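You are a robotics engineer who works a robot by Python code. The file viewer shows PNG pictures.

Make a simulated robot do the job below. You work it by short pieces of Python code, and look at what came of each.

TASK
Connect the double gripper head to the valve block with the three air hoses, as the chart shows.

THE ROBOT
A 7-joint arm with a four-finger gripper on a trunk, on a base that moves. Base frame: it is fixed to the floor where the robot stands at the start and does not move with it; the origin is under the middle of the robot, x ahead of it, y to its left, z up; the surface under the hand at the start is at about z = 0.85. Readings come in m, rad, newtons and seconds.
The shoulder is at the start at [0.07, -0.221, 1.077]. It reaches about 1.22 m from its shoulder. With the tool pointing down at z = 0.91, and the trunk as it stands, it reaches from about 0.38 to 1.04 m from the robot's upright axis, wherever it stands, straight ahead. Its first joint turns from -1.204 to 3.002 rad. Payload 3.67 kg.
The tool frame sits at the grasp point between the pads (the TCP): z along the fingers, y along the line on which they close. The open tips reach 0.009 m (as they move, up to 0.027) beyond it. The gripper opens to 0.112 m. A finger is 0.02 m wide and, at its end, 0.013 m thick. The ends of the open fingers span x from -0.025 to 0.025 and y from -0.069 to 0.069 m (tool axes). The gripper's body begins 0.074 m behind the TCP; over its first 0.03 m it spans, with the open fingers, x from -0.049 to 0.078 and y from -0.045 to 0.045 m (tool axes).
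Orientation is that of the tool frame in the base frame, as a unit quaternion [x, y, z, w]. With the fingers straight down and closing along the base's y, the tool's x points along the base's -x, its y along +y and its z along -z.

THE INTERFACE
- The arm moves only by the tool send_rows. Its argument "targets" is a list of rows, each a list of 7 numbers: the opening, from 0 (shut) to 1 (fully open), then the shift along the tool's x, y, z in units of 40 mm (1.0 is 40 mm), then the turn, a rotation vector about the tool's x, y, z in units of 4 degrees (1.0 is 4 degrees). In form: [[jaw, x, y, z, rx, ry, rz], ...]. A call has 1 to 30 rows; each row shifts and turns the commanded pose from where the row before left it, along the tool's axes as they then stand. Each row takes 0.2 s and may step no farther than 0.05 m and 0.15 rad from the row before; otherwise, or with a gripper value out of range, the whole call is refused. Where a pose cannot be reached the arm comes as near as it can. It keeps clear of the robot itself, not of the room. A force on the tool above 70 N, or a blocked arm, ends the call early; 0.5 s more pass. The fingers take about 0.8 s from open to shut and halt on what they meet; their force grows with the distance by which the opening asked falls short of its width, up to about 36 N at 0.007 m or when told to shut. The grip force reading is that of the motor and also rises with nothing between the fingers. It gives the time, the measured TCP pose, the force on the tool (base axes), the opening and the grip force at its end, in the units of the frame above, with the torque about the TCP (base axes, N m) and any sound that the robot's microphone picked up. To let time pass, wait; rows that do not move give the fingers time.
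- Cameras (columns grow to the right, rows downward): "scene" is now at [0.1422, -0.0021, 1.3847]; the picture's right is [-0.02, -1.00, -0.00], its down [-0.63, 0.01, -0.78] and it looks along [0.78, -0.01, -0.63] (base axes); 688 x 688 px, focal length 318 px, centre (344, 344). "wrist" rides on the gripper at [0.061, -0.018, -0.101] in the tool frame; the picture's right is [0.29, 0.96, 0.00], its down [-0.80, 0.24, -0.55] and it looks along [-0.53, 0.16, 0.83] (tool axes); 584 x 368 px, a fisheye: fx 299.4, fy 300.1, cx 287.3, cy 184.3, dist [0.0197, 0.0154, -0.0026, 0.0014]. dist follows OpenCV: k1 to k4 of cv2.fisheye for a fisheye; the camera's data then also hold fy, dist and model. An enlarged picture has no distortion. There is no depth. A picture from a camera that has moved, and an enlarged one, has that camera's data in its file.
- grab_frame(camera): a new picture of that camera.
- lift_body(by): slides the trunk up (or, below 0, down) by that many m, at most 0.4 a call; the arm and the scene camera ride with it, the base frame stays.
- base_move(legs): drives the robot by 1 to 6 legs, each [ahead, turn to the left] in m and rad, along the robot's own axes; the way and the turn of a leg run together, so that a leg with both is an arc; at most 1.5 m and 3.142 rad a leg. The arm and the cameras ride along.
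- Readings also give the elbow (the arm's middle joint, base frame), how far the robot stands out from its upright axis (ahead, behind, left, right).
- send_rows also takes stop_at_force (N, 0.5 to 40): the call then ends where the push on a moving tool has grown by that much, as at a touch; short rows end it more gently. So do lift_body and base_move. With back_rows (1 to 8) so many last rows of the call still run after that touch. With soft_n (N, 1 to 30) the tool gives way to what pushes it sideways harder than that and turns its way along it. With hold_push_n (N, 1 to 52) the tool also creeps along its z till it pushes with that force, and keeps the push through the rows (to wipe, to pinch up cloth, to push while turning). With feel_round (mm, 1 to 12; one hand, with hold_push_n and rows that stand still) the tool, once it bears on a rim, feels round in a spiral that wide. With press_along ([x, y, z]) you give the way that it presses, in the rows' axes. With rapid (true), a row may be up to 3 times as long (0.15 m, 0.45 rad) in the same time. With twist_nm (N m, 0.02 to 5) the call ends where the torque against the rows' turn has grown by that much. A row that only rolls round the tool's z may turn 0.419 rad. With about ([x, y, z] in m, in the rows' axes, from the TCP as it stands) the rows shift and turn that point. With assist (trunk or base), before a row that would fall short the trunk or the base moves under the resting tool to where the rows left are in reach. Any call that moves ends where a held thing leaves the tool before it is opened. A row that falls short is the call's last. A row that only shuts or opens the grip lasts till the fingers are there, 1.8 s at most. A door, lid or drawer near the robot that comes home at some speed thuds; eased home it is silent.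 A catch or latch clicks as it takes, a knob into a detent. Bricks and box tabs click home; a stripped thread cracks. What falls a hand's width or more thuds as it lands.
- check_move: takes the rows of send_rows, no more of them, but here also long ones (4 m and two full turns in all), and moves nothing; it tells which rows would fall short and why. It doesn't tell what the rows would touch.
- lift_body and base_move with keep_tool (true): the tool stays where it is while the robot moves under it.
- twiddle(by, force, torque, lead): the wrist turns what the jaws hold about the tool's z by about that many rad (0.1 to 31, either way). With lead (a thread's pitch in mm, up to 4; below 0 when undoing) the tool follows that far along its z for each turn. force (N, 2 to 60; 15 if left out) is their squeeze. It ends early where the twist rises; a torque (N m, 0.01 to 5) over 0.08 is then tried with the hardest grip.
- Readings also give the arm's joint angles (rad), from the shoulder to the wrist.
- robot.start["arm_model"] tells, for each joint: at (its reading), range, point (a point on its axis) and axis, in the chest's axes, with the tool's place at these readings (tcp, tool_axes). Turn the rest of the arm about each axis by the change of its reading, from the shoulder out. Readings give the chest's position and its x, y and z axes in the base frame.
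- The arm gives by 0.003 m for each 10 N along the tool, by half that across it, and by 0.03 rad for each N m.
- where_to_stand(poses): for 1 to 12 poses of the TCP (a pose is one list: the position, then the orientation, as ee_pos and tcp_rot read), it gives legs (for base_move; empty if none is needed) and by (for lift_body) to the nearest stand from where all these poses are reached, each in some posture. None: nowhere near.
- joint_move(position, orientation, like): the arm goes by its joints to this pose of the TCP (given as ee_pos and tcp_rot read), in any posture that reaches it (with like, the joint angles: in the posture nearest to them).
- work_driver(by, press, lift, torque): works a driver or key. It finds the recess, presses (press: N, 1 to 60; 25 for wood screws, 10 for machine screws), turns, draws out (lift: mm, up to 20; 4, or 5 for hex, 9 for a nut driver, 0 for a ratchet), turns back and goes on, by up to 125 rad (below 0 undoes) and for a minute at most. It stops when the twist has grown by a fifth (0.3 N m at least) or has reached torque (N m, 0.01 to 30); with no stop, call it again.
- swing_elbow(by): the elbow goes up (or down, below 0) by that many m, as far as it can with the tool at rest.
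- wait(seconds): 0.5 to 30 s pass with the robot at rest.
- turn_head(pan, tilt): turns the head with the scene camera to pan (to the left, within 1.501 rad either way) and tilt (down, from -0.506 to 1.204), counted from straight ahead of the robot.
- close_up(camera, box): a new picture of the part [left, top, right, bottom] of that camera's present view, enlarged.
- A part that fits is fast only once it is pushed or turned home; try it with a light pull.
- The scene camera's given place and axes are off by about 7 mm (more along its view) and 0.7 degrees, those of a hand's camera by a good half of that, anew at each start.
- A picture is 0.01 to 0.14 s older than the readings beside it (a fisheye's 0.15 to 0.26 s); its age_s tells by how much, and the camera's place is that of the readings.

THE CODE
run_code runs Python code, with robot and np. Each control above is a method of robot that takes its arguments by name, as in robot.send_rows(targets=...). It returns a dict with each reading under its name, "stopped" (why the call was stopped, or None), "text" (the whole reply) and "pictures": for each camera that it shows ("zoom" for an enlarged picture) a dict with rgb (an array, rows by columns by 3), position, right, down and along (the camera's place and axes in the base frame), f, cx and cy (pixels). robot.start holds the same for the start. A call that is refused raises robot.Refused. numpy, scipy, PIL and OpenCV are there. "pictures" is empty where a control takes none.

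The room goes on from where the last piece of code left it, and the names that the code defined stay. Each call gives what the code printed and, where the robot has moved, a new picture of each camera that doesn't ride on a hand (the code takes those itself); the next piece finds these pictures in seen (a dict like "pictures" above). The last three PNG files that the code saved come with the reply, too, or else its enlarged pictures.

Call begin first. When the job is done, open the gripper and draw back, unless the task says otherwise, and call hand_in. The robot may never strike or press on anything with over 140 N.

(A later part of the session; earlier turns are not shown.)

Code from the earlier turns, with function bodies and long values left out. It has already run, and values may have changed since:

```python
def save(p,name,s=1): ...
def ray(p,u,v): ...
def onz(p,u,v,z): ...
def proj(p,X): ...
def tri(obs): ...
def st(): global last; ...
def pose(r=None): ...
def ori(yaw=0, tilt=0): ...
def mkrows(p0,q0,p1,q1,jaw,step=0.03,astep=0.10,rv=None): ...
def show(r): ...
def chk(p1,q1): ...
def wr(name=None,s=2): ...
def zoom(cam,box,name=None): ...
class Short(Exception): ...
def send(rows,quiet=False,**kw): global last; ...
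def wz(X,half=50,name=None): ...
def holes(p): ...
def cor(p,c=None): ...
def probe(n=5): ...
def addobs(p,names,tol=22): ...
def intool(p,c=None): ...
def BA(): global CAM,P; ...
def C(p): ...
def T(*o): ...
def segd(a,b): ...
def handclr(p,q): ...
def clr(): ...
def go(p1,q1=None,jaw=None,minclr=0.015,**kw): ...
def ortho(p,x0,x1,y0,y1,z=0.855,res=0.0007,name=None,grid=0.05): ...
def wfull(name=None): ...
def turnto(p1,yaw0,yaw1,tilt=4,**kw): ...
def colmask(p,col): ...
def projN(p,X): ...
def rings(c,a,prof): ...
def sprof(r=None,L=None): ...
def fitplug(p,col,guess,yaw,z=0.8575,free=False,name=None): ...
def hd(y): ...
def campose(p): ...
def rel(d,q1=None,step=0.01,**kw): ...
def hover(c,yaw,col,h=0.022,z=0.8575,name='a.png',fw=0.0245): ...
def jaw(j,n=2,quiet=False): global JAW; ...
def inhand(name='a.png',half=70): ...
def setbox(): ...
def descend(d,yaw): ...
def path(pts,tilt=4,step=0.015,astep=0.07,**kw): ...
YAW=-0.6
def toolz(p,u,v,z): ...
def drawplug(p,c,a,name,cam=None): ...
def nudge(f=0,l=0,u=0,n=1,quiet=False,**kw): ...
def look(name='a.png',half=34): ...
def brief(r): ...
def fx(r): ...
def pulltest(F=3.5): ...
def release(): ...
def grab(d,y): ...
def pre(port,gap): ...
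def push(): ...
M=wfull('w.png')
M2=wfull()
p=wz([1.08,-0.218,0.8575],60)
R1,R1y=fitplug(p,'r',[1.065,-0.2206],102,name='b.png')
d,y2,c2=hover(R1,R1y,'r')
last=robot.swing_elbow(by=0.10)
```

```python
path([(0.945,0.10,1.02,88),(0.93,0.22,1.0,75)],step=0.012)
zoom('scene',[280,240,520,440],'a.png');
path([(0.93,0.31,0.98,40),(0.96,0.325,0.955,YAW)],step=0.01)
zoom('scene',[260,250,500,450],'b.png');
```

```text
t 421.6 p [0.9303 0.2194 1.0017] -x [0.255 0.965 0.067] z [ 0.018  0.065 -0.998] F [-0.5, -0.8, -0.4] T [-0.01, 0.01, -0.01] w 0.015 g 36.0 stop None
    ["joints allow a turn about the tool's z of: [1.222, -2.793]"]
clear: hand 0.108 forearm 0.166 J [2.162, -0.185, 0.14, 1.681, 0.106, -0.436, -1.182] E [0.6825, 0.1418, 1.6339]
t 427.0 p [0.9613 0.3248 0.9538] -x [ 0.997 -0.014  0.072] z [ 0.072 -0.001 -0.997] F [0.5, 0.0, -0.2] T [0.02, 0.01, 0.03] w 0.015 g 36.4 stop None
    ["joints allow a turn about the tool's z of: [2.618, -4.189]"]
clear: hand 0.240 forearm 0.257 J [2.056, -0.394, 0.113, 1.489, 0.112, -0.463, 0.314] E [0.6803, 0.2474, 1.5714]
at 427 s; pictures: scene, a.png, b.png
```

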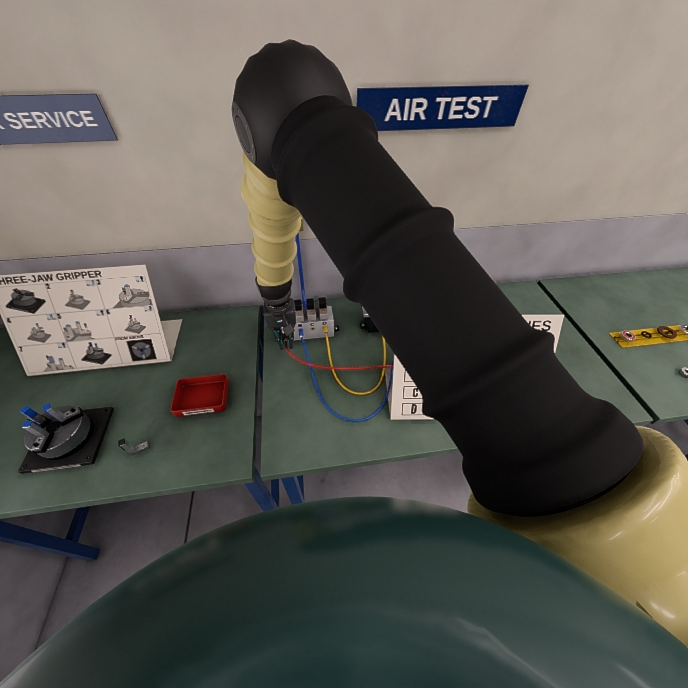

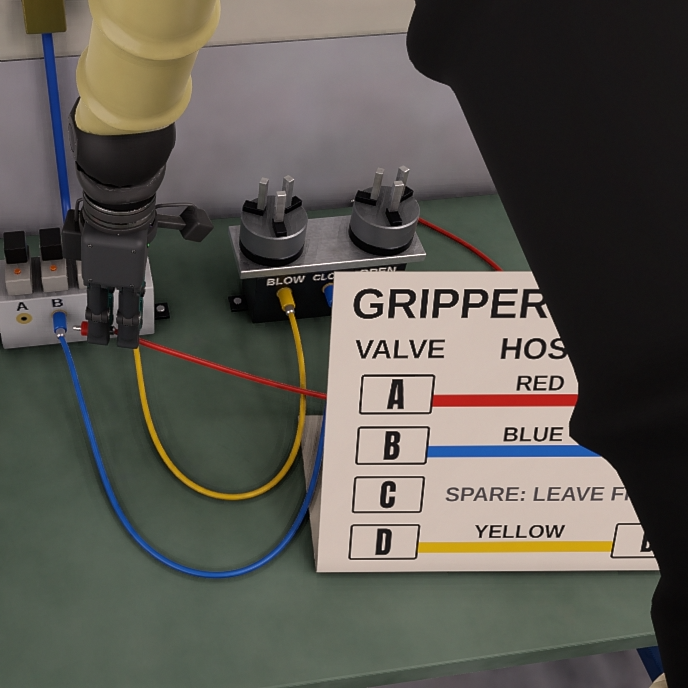

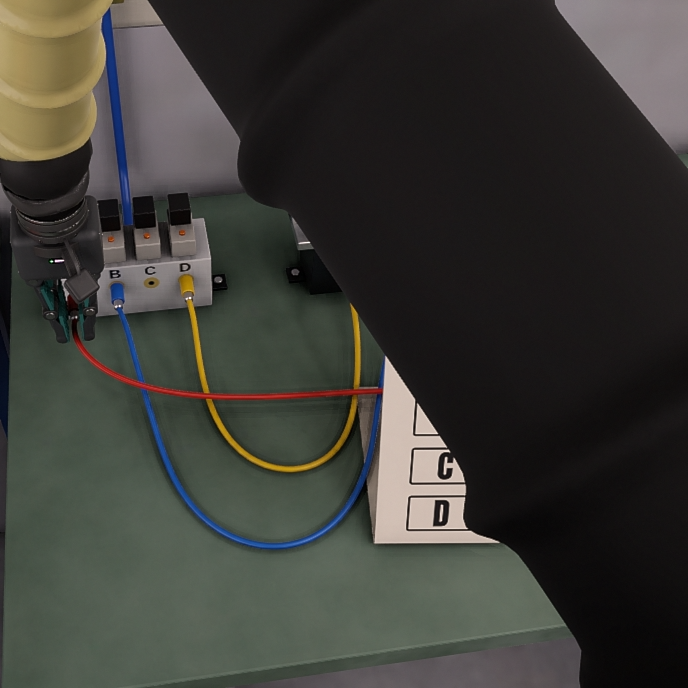

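```python
last=robot.swing_elbow(by=-0.0001) if False else last
TIP=np.array([-0.0435,0.0005,0.025])
t=pre('A',0.006);t[2]=0.9228;t[1]+=0.001;print(t)
path([(t[0]-0.005,t[1],0.932,YAW),(t[0],t[1],t[2],YAW)],step=0.008)
st();L=look('b.png')
```

```text
[0.9865 0.3187 0.9228]
t 428.8 p [0.9864 0.3188 0.9234] -x [ 0.997 -0.012  0.074] z [ 0.074 -0.    -0.997] F [0.8, -0.1, -0.3] T [0.01, -0.01, 0.05] w 0.015 g 35.8 stop None
    ["joints allow a turn about the tool's z of: [2.793, -4.014]"]
clear: hand 0.239 forearm 0.241 J [1.958, -0.309, 0.175, 1.389, -0.154, -0.487, 0.49] E [0.7099, 0.208, 1.5347]
at 429 s; pictures: scene, b.png
```

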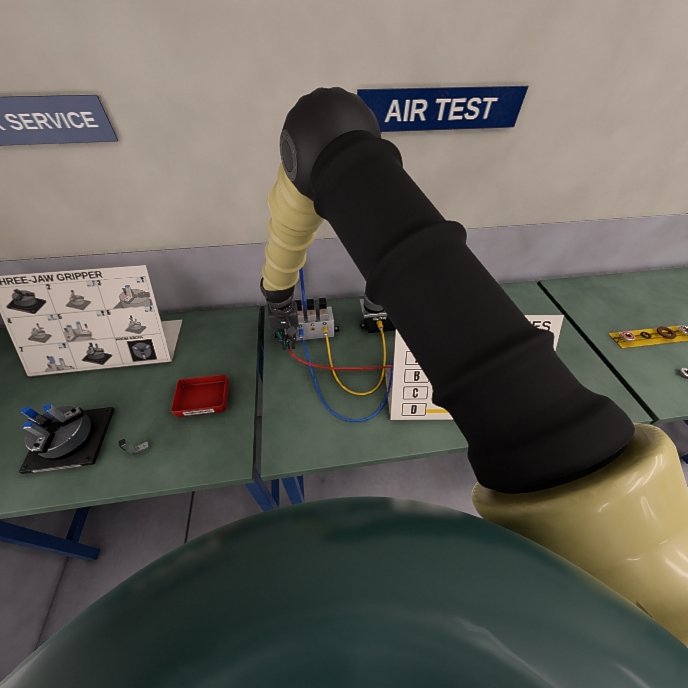

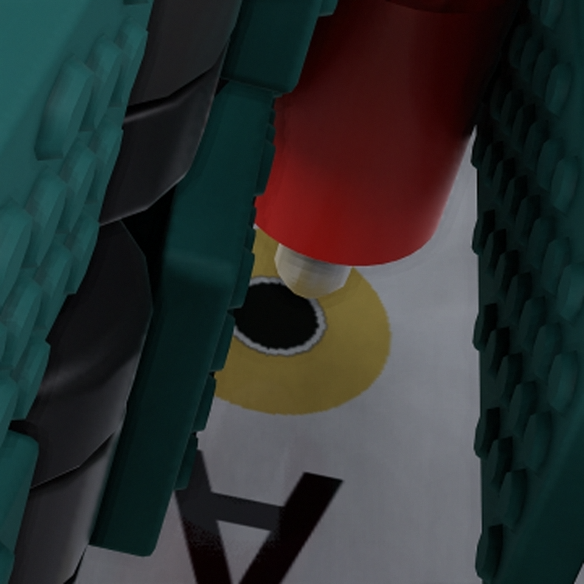

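```python
nudge(2.5,-1.5,-1.4,n=3,quiet=True);brief(st());L=look('a.png')
```

```text
[0.9893 0.3181 0.9221] F [0.08, 0.21, -0.24] T [0.02, 0.0, 0.03] w 0.015 []
at 431 s; pictures: scene, a.png
```

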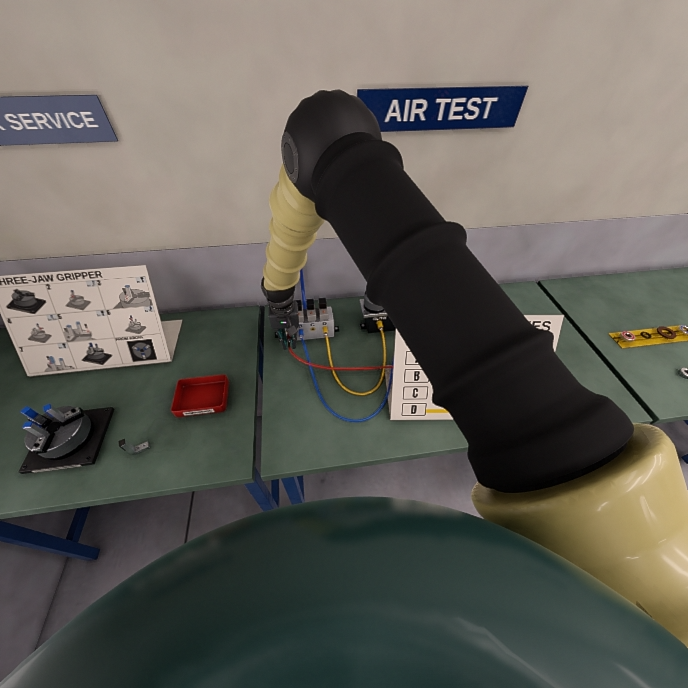

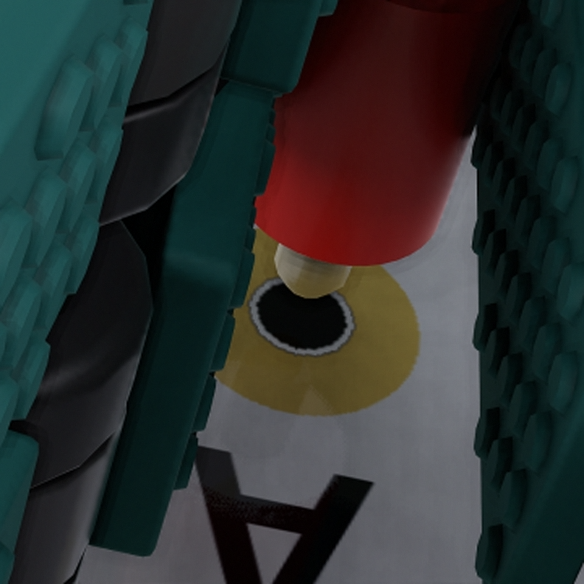

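```python
r=nudge(7,0.2,0,n=8,stop_at_force=6,quiet=True);brief(st());L2=look('b.png')
```

```text
[0.9946 0.3178 0.9214] F [-2.68, 1.04, -0.65] T [0.0, 0.13, 0.05] w 0.015 []
at 433 s; pictures: scene, b.png
```

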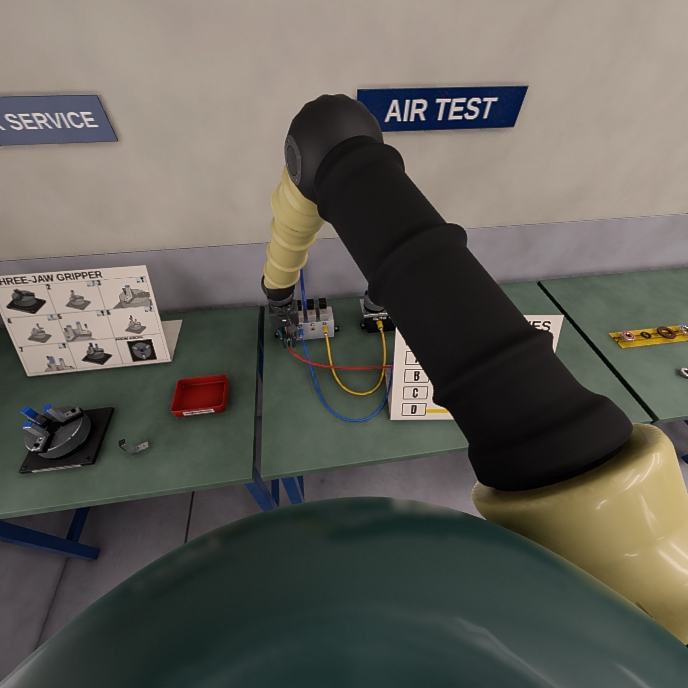

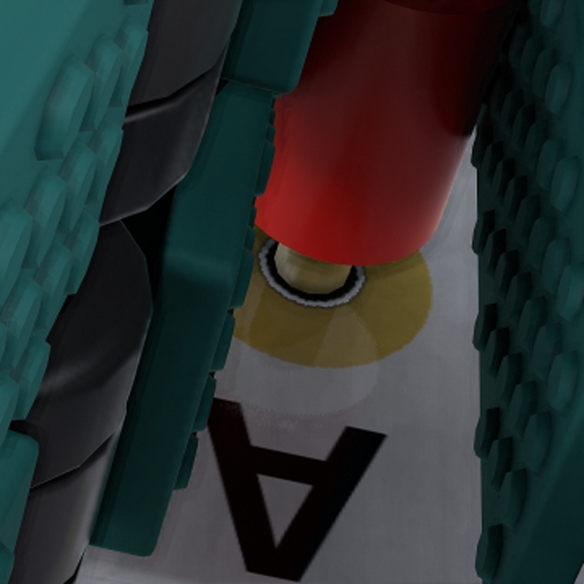

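```python
ok=push();print(ok)
if ok: pulltest()
L2=look('b.png',50)
```

```text
[0.995  0.3167 0.9212] F [-4.8, 1.0, -0.7] T [0.06, 0.12, 0.05] w 0.015 []
[0.9977 0.3184 0.9217] F [-8.1, 0.8, -0.7] T [0.01, 0.21, 0.06] w 0.015 []
[0.9981 0.3182 0.9219] F [-10.8, 2.0, -0.1] T [0.04, 0.26, 0.09] w 0.015 []
[0.9977 0.3169 0.922 ] F [-15.5, 1.8, 2.9] T [0.04, 0.2, 0.05] w 0.015 []
[1.0024 0.3193 0.9221] F [-12.7, 2.1, -0.4] T [0.05, 0.32, 0.05] w 0.015 ['heard: snap']
True
[1.0029 0.3193 0.9221] F [-10.5, 2.0, 0.5] T [0.04, 0.12, 0.04] w 0.015 []
[1.0028 0.3194 0.9219] F [-5.9, 0.9, -0.2] T [0.03, 0.12, 0.06] w 0.015 []
[1.0028 0.3193 0.9219] F [-1.9, 2.9, -0.4] T [0.05, 0.08, 0.12] w 0.015 []
[1.0027 0.3192 0.9218] F [0.9, 2.7, -0.6] T [0.07, 0.02, 0.15] w 0.015 []
[1.0027 0.3192 0.9217] F [2.7, 3.3, -1.6] T [0.09, 0.01, 0.15] w 0.015 []
[1.0016 0.3174 0.9213] F [5.0, 3.5, 0.8] T [0.05, -0.1, 0.15] w 0.015 []
[1.0016 0.3174 0.9213] F [4.32, 3.06, -0.13] T [0.05, -0.15, 0.11] w 0.015 []
at 441 s; pictures: scene, b.png
```

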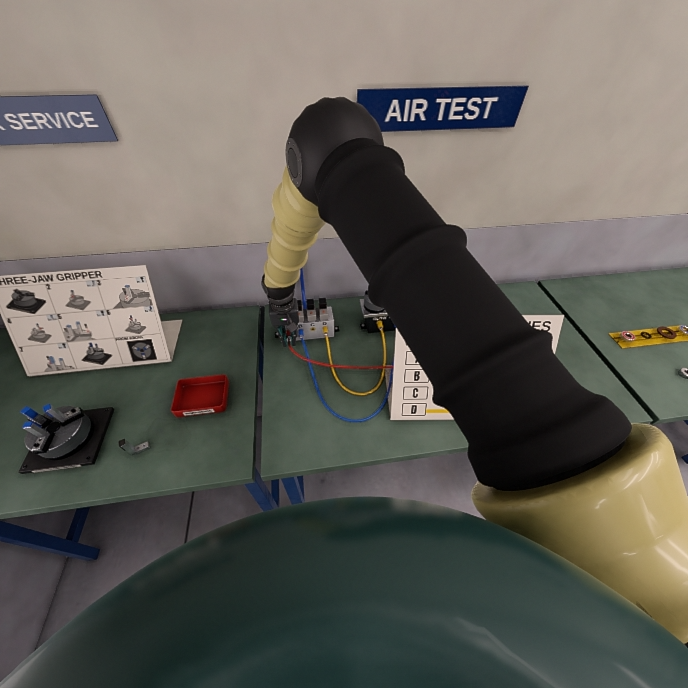

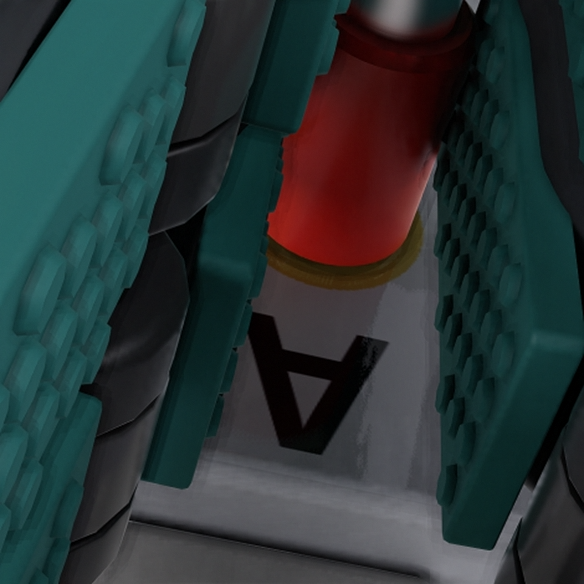

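```python
release()
go([0.97,0.27,1.08],ori(0,0),quiet=True)
go([0.99,0.08,1.20],ori(0,-10),quiet=True,jaw=1.0);setbox()
go([1.03,-0.18,1.22],ori(0,-20),quiet=True);clr()
st();M=wfull('w.png');ortho(C(M),0.75,1.28,-0.55,0.2,name='a.png',res=0.0008);
```

```text
clear: hand 0.189 forearm 0.350 J [2.164, 0.312, 0.038, 1.084, -0.278, -1.417, -0.12] E [0.67, -0.117, 1.6282]
at 451 s; pictures: scene, w.png, a.png
```

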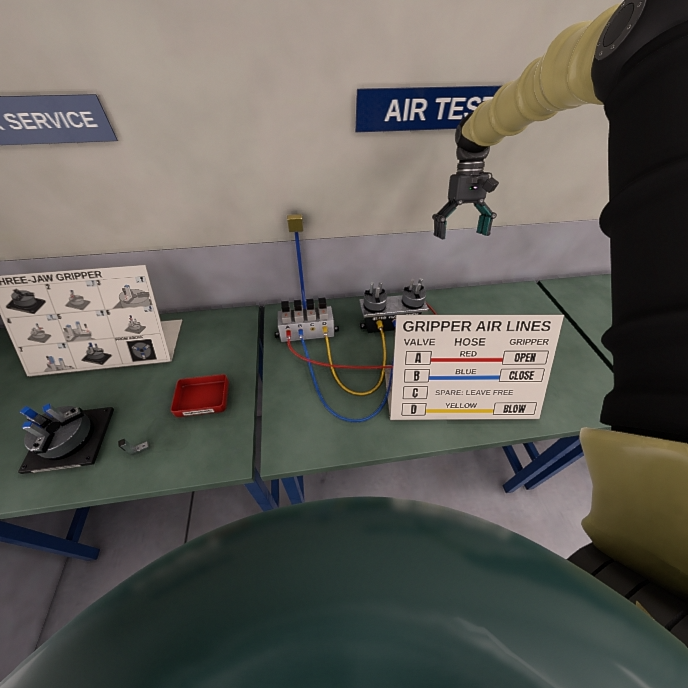

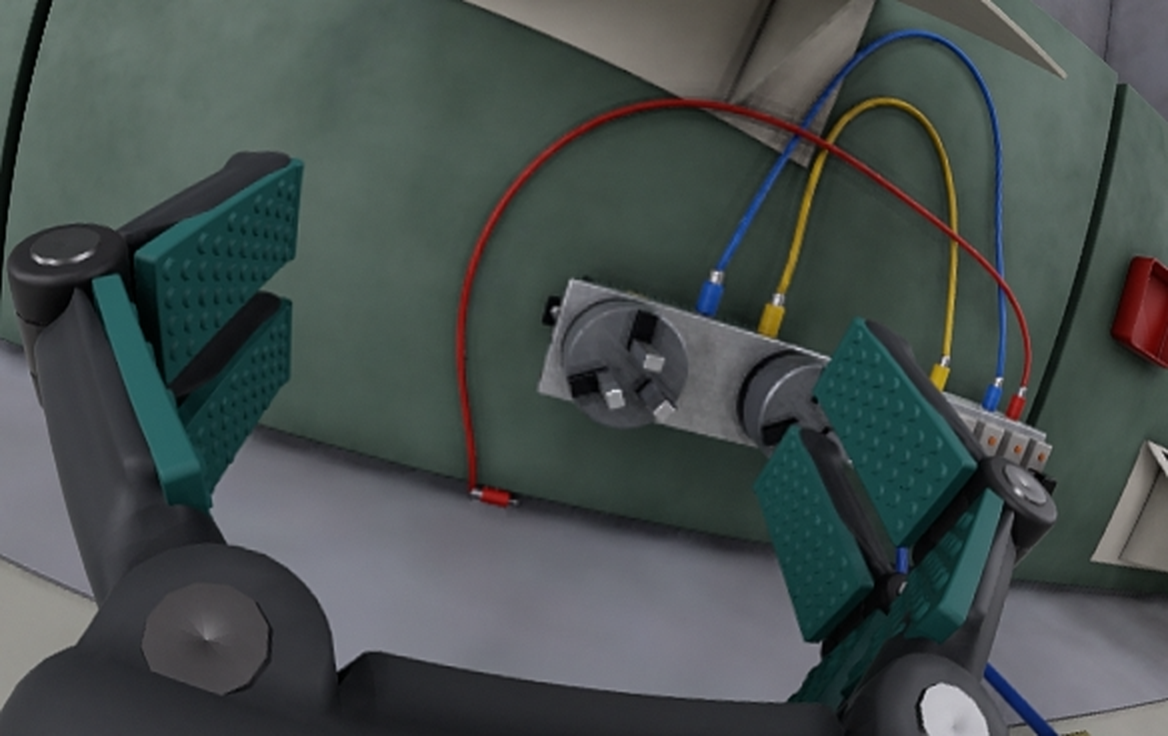

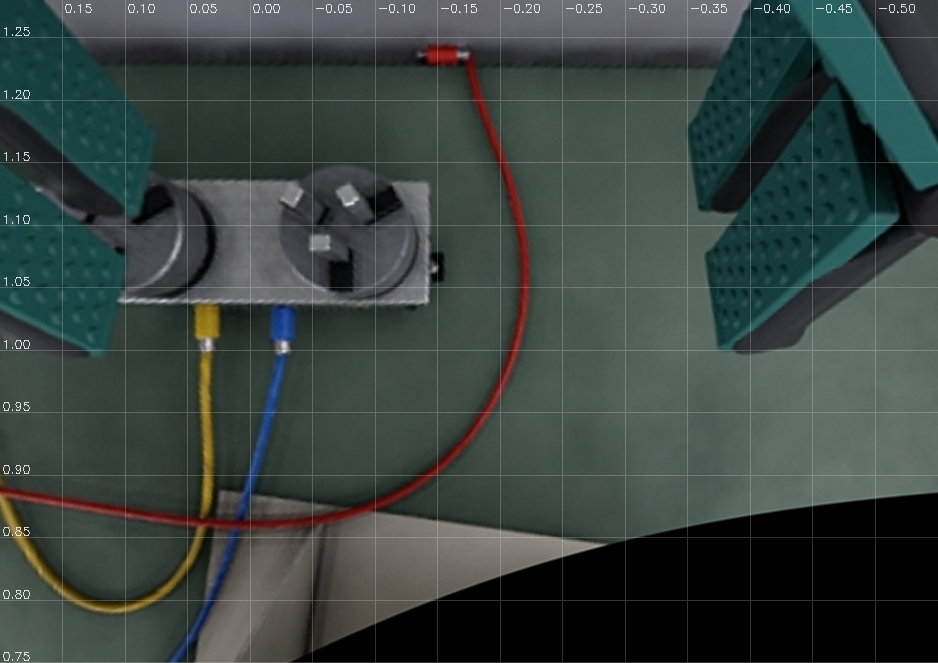

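```python
go([1.09,-0.21,1.0],ori(12,4),quiet=True,jaw=0.6);setbox();clr()
st();M=wfull('w.png');ortho(C(M),1.0,1.28,-0.32,-0.08,name='a.png',res=0.0004,z=0.8535)
p=wz([1.23,-0.16,0.857],45,'b.png')
```

```text
clear: hand 0.165 forearm 0.191 J [1.936, 0.421, 0.143, 1.11, -0.347, -0.778, -0.323] E [0.6962, -0.1655, 1.516]
at 453 s; pictures: scene, w.png, a.png, b.png
```

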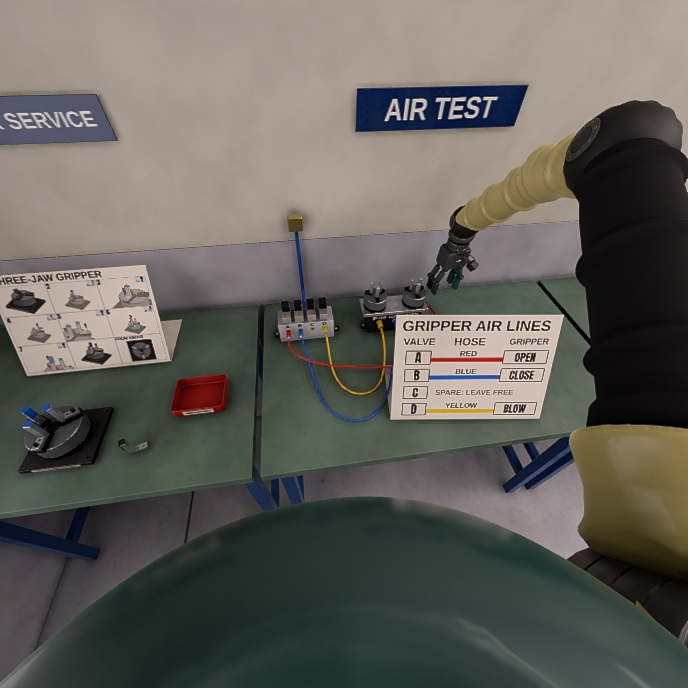

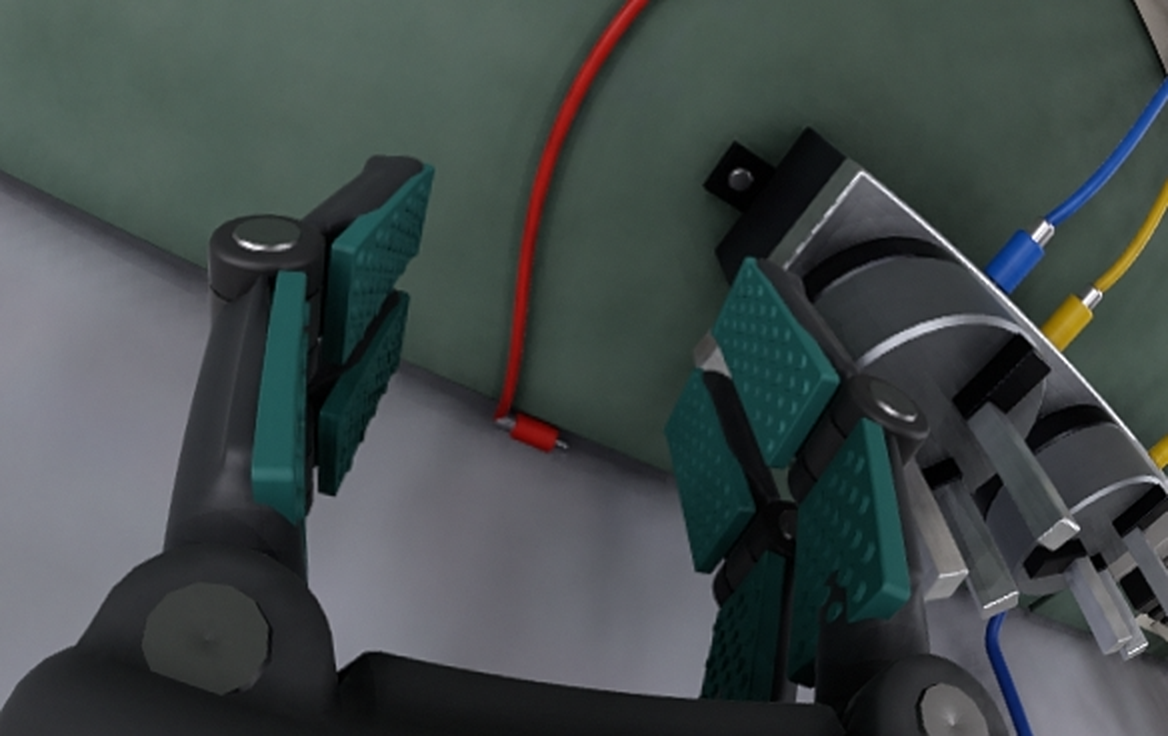

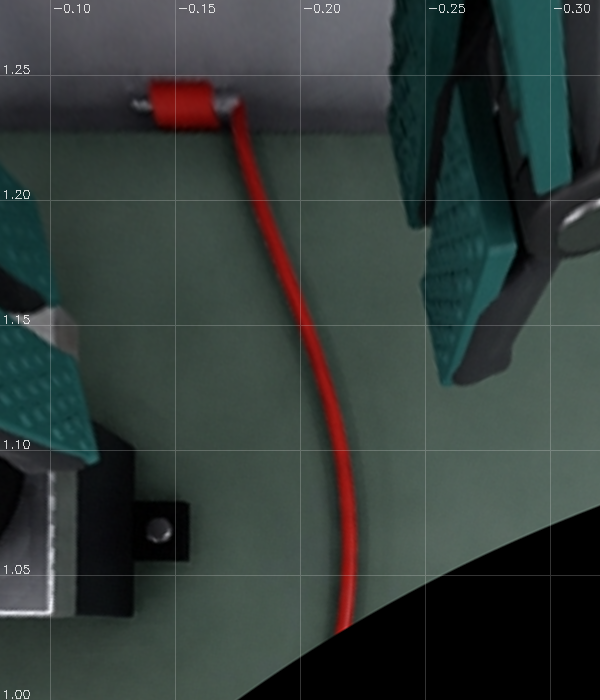

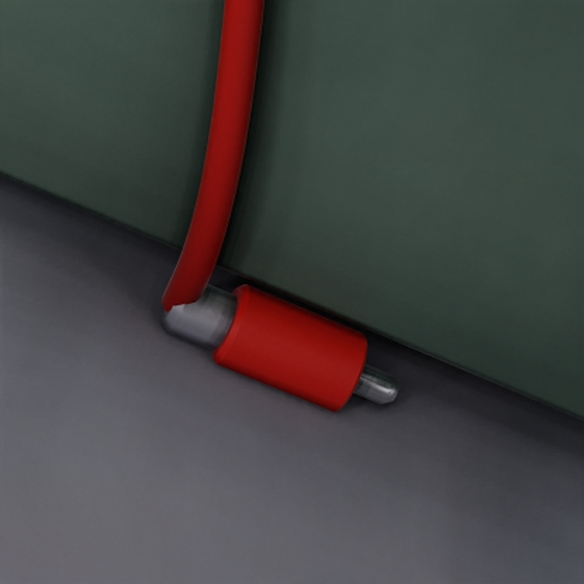

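```python
go([1.05,-0.22,1.20],ori(0,0),quiet=True)
go([0.90,-0.10,1.33],ori(0,0),quiet=True);clr()
last=robot.base_move(legs=[[-0.08,0],[0,-1.5708],[0.24,0],[0,1.5708],[0.12,0]]);print(last['text'])
st();clr()
```

```text
clear: hand 0.193 forearm 0.389 J [2.679, 0.274, -0.028, 1.754, -0.295, -0.927, 0.024] E [0.4919, -0.0976, 1.8126]
time_s: 470.3
ee_pos: [0.9418, -0.3463, 1.3291]
tcp_rot: [-0.001, 1.0, 0.0, 0.0]
contact_force: [-0.6, 0.8, 0.0]
ft_torque: [0.02, -0.03, -0.01]
gripper_width: 0.0672
grasp_force: 0.0
joint angles: [2.681, 0.281, -0.021, 1.754, -0.304, -0.929, 0.031]
elbow: [0.5364, -0.3481, 1.8117]
trunk travel left (down, up): [-0.827, 0.013]
robot x, y, heading: [0.2113, 0.0209, -0.005]
stands out: [0.784, 0.28, 0.3, 0.438]
chest position: [0.2124, 0.0195, 1.3798]
chest axes: [[1.0, -0.0045, 0.0007], [0.0045, 1.0, 0.0004], [-0.0007, -0.0004, 1.0]]
head pan, tilt: [-0.15, 0.852]
clear: hand 0.222 forearm 0.409 J [2.681, 0.281, -0.021, 1.754, -0.304, -0.929, 0.031] E [0.5364, -0.3481, 1.8117]
at 471 s; pictures: scene
```

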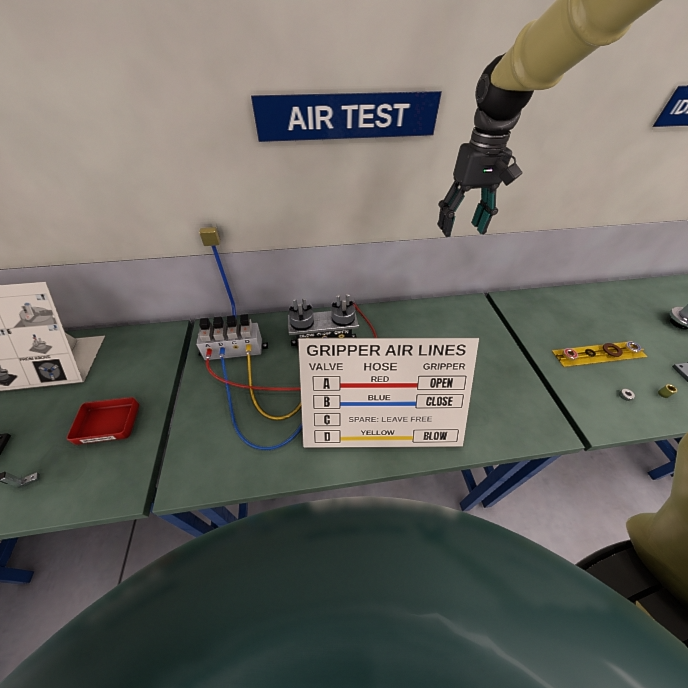

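```python
go([1.05,-0.25,1.18],ori(10,0),quiet=True,jaw=0.25);setbox()
go([1.135,-0.215,1.0],ori(18,2),quiet=True);clr()
st();M=wfull('w.png');ortho(C(M),1.0,1.28,-0.32,-0.08,name='a.png',res=0.0004,z=0.8535);
```

```text
clear: hand 0.212 forearm 0.239 J [1.965, 0.148, 0.194, 1.237, -0.337, -0.733, -0.136] E [0.7721, -0.2747, 1.5451]
at 476 s; pictures: scene, w.png, a.png
```

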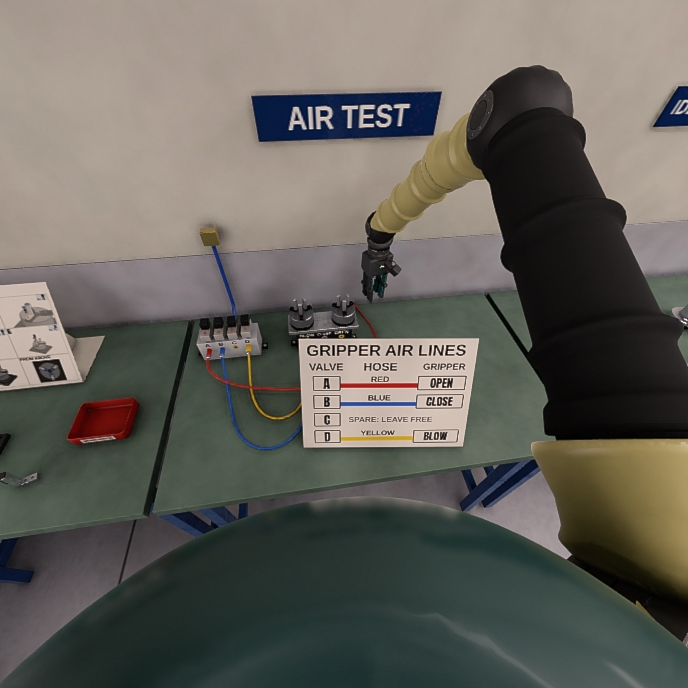

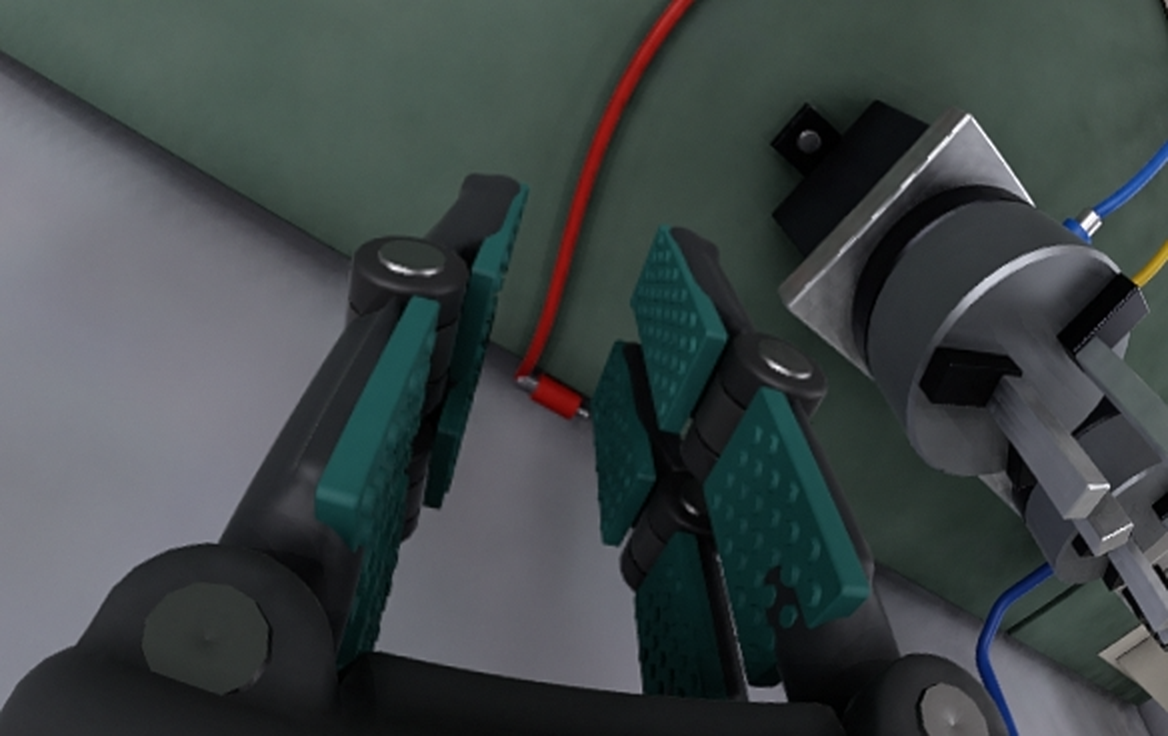

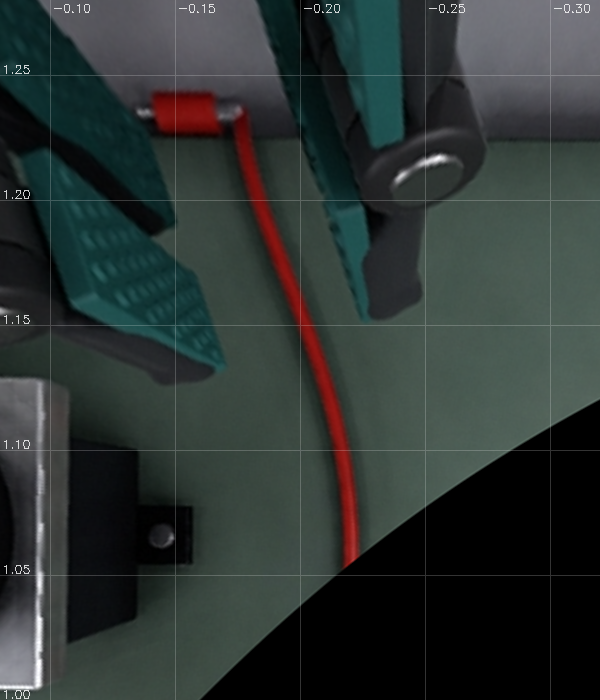

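```python
go([1.147,-0.2025,0.91],ori(21,1),step=0.01,quiet=True,stop_at_force=6);clr()
r=go([1.147,-0.2025,0.873],step=0.005,stop_at_force=3,quiet=True)
rel([0,0,0.0012],quiet=True)
inhand('a.png')
jaw(0.025,3);setbox()
inhand('b.png')
rel([-0.004,-0.002,0.03],step=0.005,stop_at_force=5)
wr('w.png');
```

```text
clear: hand 0.228 forearm 0.187 J [1.801, 0.113, 0.209, 1.089, -0.339, -0.728, -0.176] E [0.7937, -0.2562, 1.4641]
t 482.9 p [ 1.1471 -0.2008  0.8781] -x [0.935 0.354 0.018] z [ 0.017  0.007 -1.   ] F [0.7, 0.3, 2.0] T [0.0, 0.0, 0.01] w 0.0279 g 0.0 stop stopped in row 8: the force on the tool changed by as much as was asked; the commanded pose now lies on the row's line, as far along as the tool got
    ["joints allow a turn about the tool's z of: [3.84, -3.142]", "stopped in row 8: the force on the tool changed by as much as was asked; the commanded pose now lies on the row's line, as far along as the tool got"]
t 484.8 p [ 1.1478 -0.2007  0.8789] -x [0.933 0.36  0.013] z [ 0.01  0.01 -1.  ] F [0.3, 0.4, 0.8] T [0.02, 0.0, 0.01] w 0.0045 g 7.5 stop None
    ['mean force: [-0.14, 0.05, 0.19]', "joints allow a turn about the tool's z of: [3.84, -3.142]"]
t 486.6 p [ 1.1427 -0.2026  0.9101] -x [0.934 0.358 0.013] z [ 0.011  0.008 -1.   ] F [0.1, -0.5, -0.6] T [0.0, 0.04, 0.07] w 0.0045 g 7.7 stop None
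    ["joints allow a turn about the tool's z of: [3.84, -3.142]"]
at 487 s; pictures: scene, a.png, b.png, w.png
```

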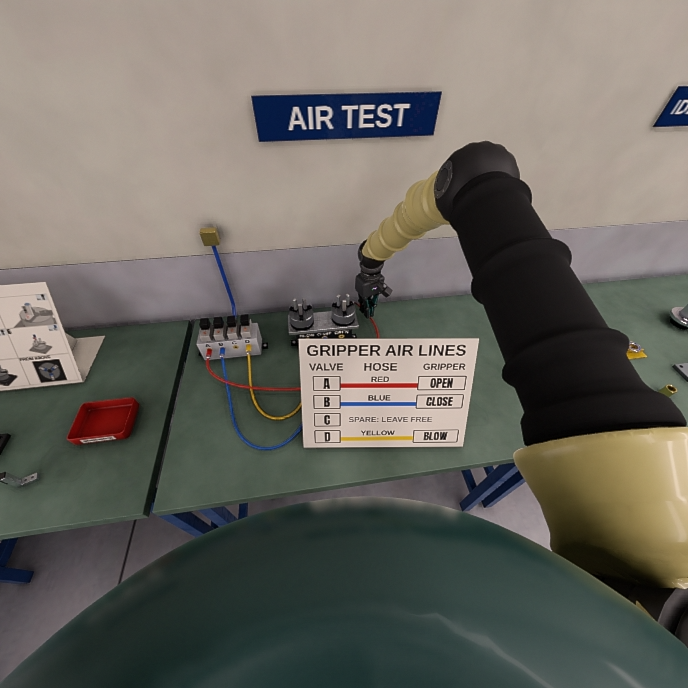

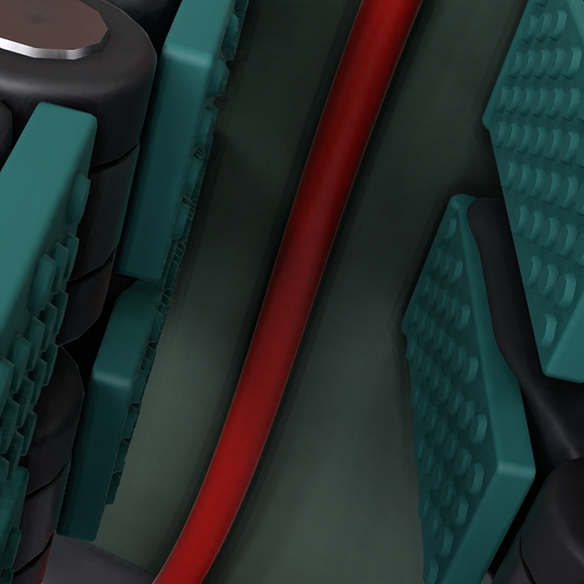

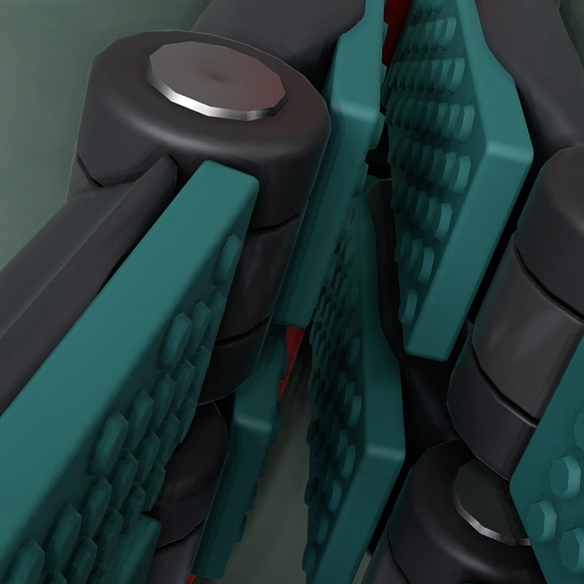

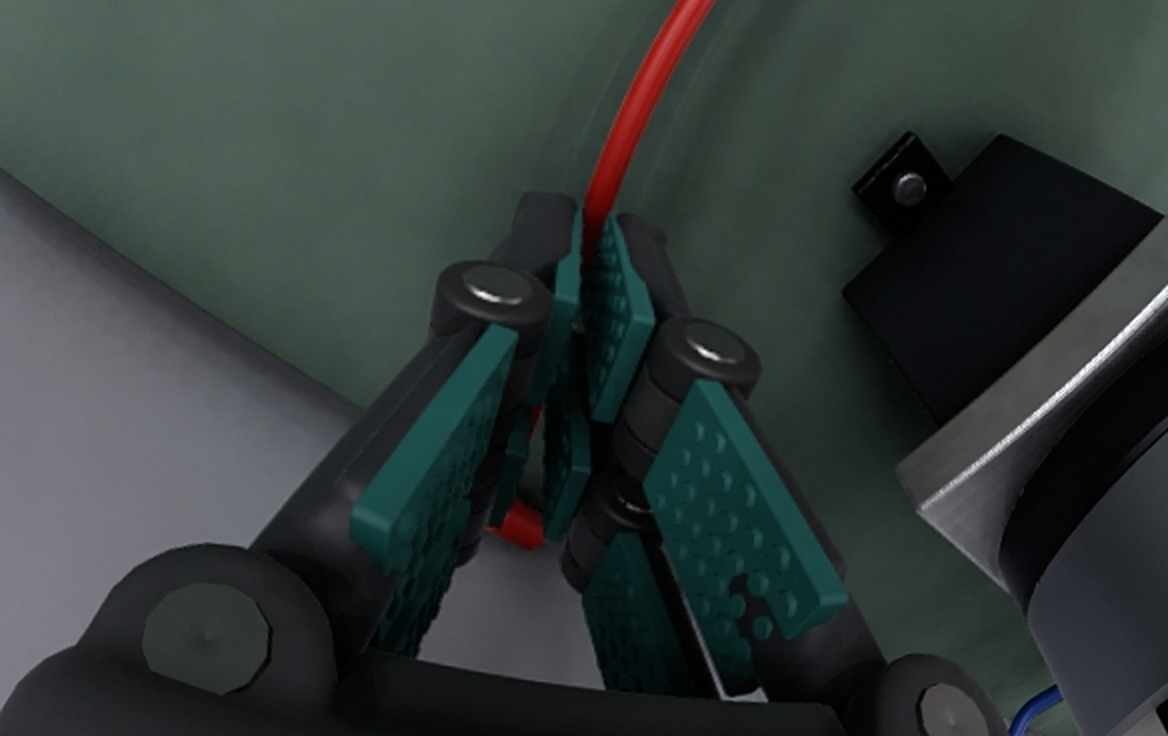

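```python
jaw(0.0,2,quiet=True)
rel([-0.015,-0.008,0.02],step=0.005,stop_at_force=5,quiet=True)
path([(1.09,-0.27,0.93,-10),(1.03,-0.335,0.915,-42)],tilt=1,step=0.008,astep=0.05)
wr('w.png');zoom('scene',[340,280,500,380],'a.png');
```

```text
t 498.7 p [ 1.0303 -0.3335  0.9137] -x [ 0.744 -0.668  0.018] z [ 0.012 -0.013 -1.   ] F [0.0, -0.4, -1.0] T [0.03, 0.0, -0.03] w 0.0045 g 7.7 stop None
    ["joints allow a turn about the tool's z of: [3.142, -4.363]"]
clear: hand 0.136 forearm 0.151 J [1.96, 0.143, -0.079, 1.463, 0.017, -0.476, 0.553] E [0.7734, -0.2797, 1.5407]
at 499 s; pictures: scene, w.png, a.png
```

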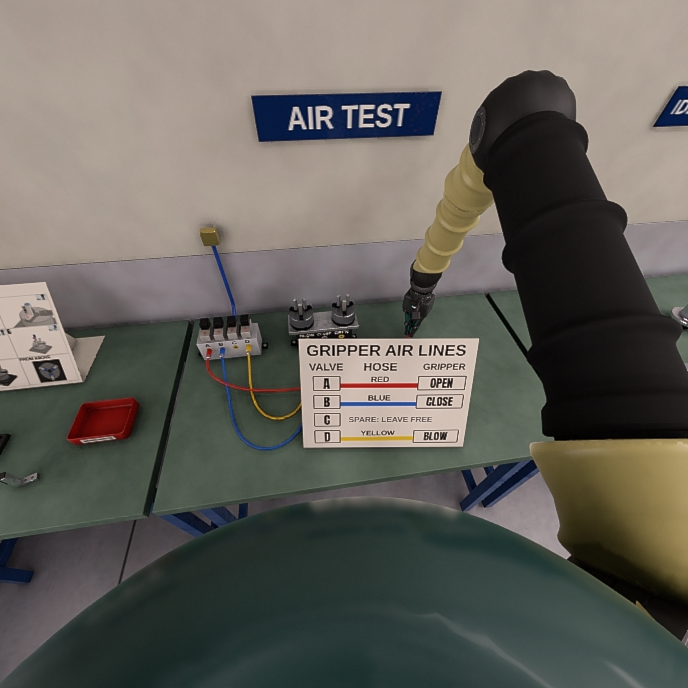

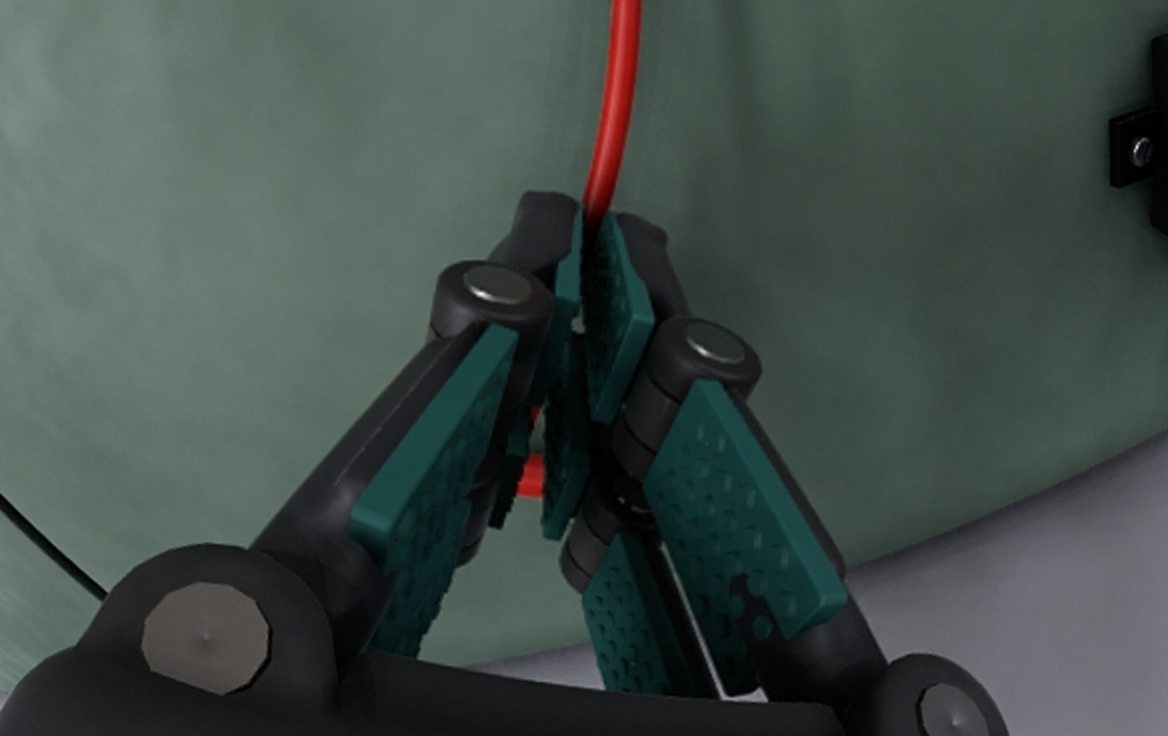

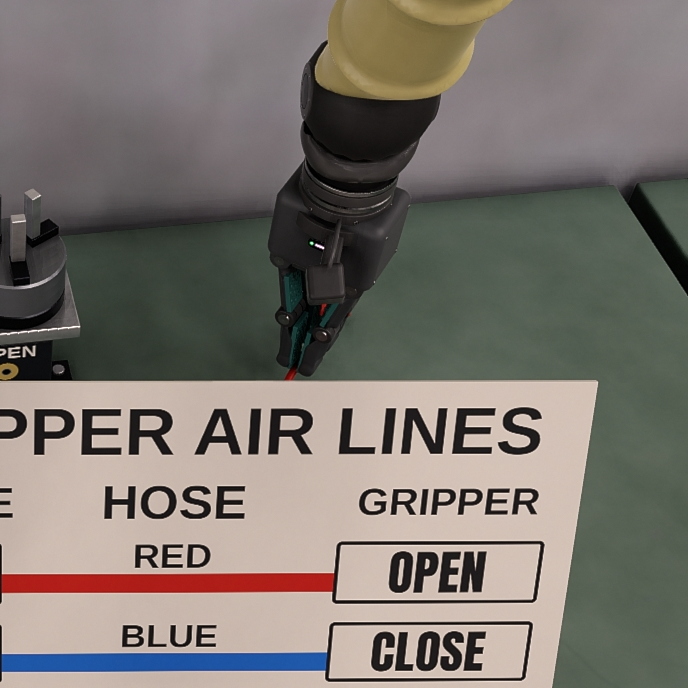

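```python
go([1.03,-0.335,0.879],step=0.005,stop_at_force=3,quiet=True)
jaw(0.25,3,quiet=True);setbox()
rel([0,0,0.05],quiet=True)
go([1.04,-0.35,1.02],ori(-20,0),quiet=True,jaw=0.9);setbox();clr()
st();M=wfull('w.png');ortho(C(M),0.9,1.26,-0.55,-0.15,name='a.png',res=0.0005,z=0.8575);
```

```text
clear: hand 0.150 forearm 0.219 J [2.117, 0.229, -0.023, 1.489, -0.166, -0.623, 0.276] E [0.7312, -0.3213, 1.6092]
at 505 s; pictures: scene, w.png, a.png
```

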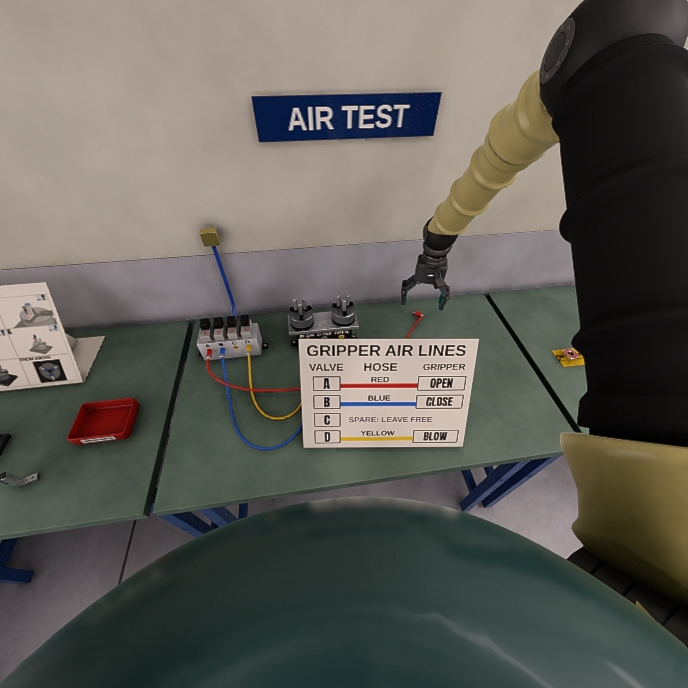

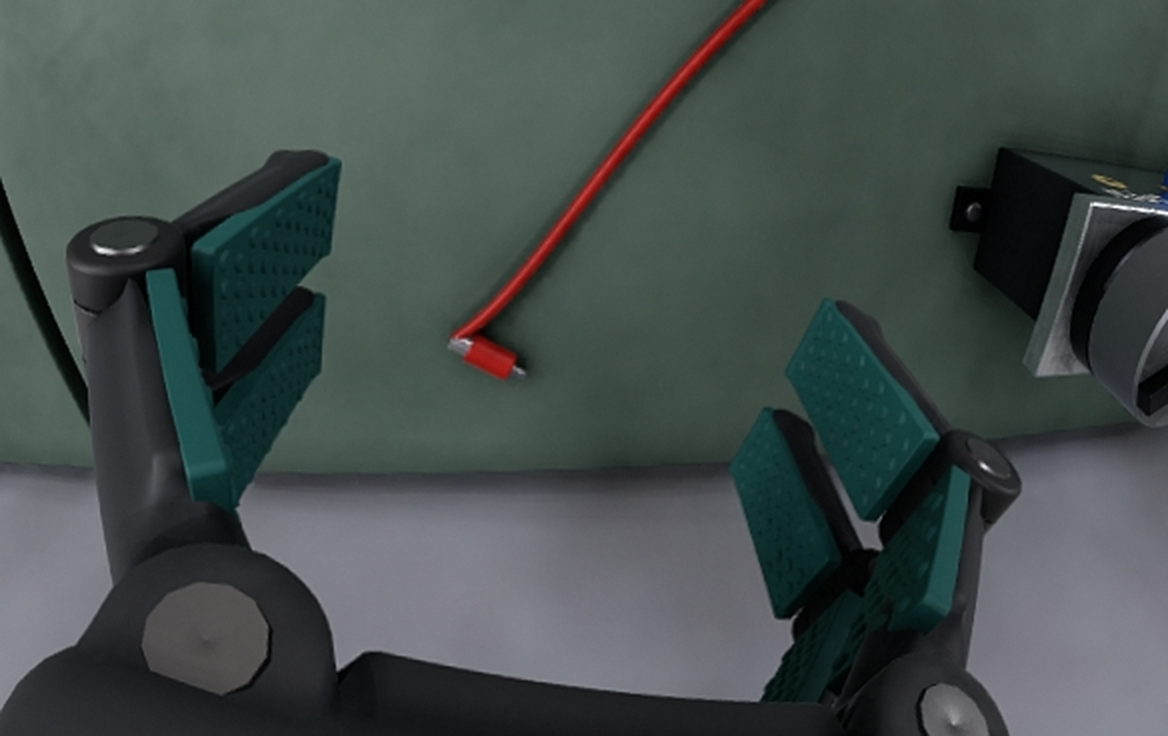

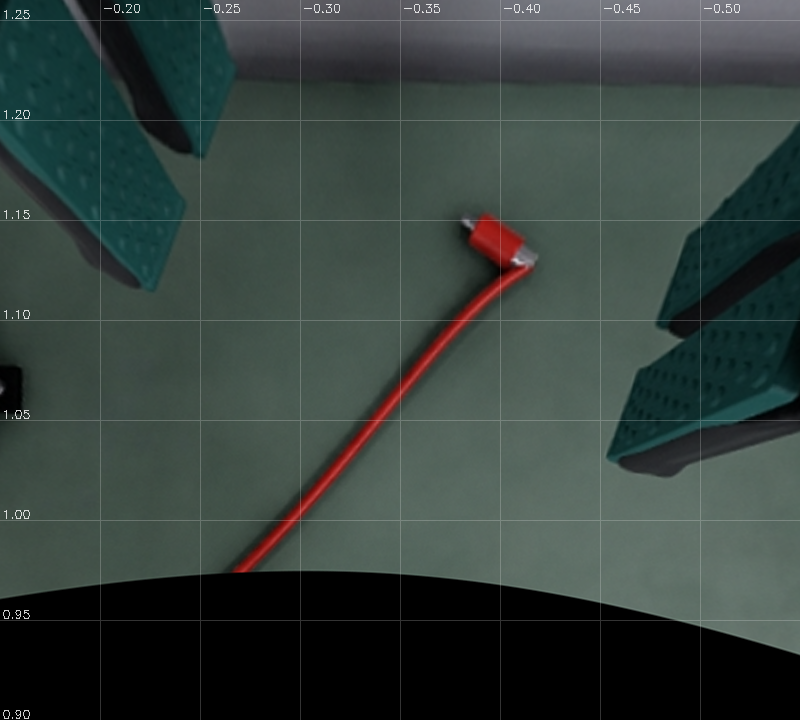

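```python
go([1.11,-0.40,0.97],ori(58,4),quiet=True,jaw=0.6);setbox();clr()
st();p=wz([1.14,-0.398,0.8575],45,'b.png')
ortho(C(p),1.10,1.18,-0.44,-0.36,name='a.png',res=0.00013,z=0.8575,grid=0.01);
```

```text
clear: hand 0.235 forearm 0.209 J [1.902, 0.483, 0.318, 1.201, -0.574, -0.766, -0.948] E [0.7331, -0.4359, 1.4985]
at 509 s; pictures: scene, b.png, a.png
```

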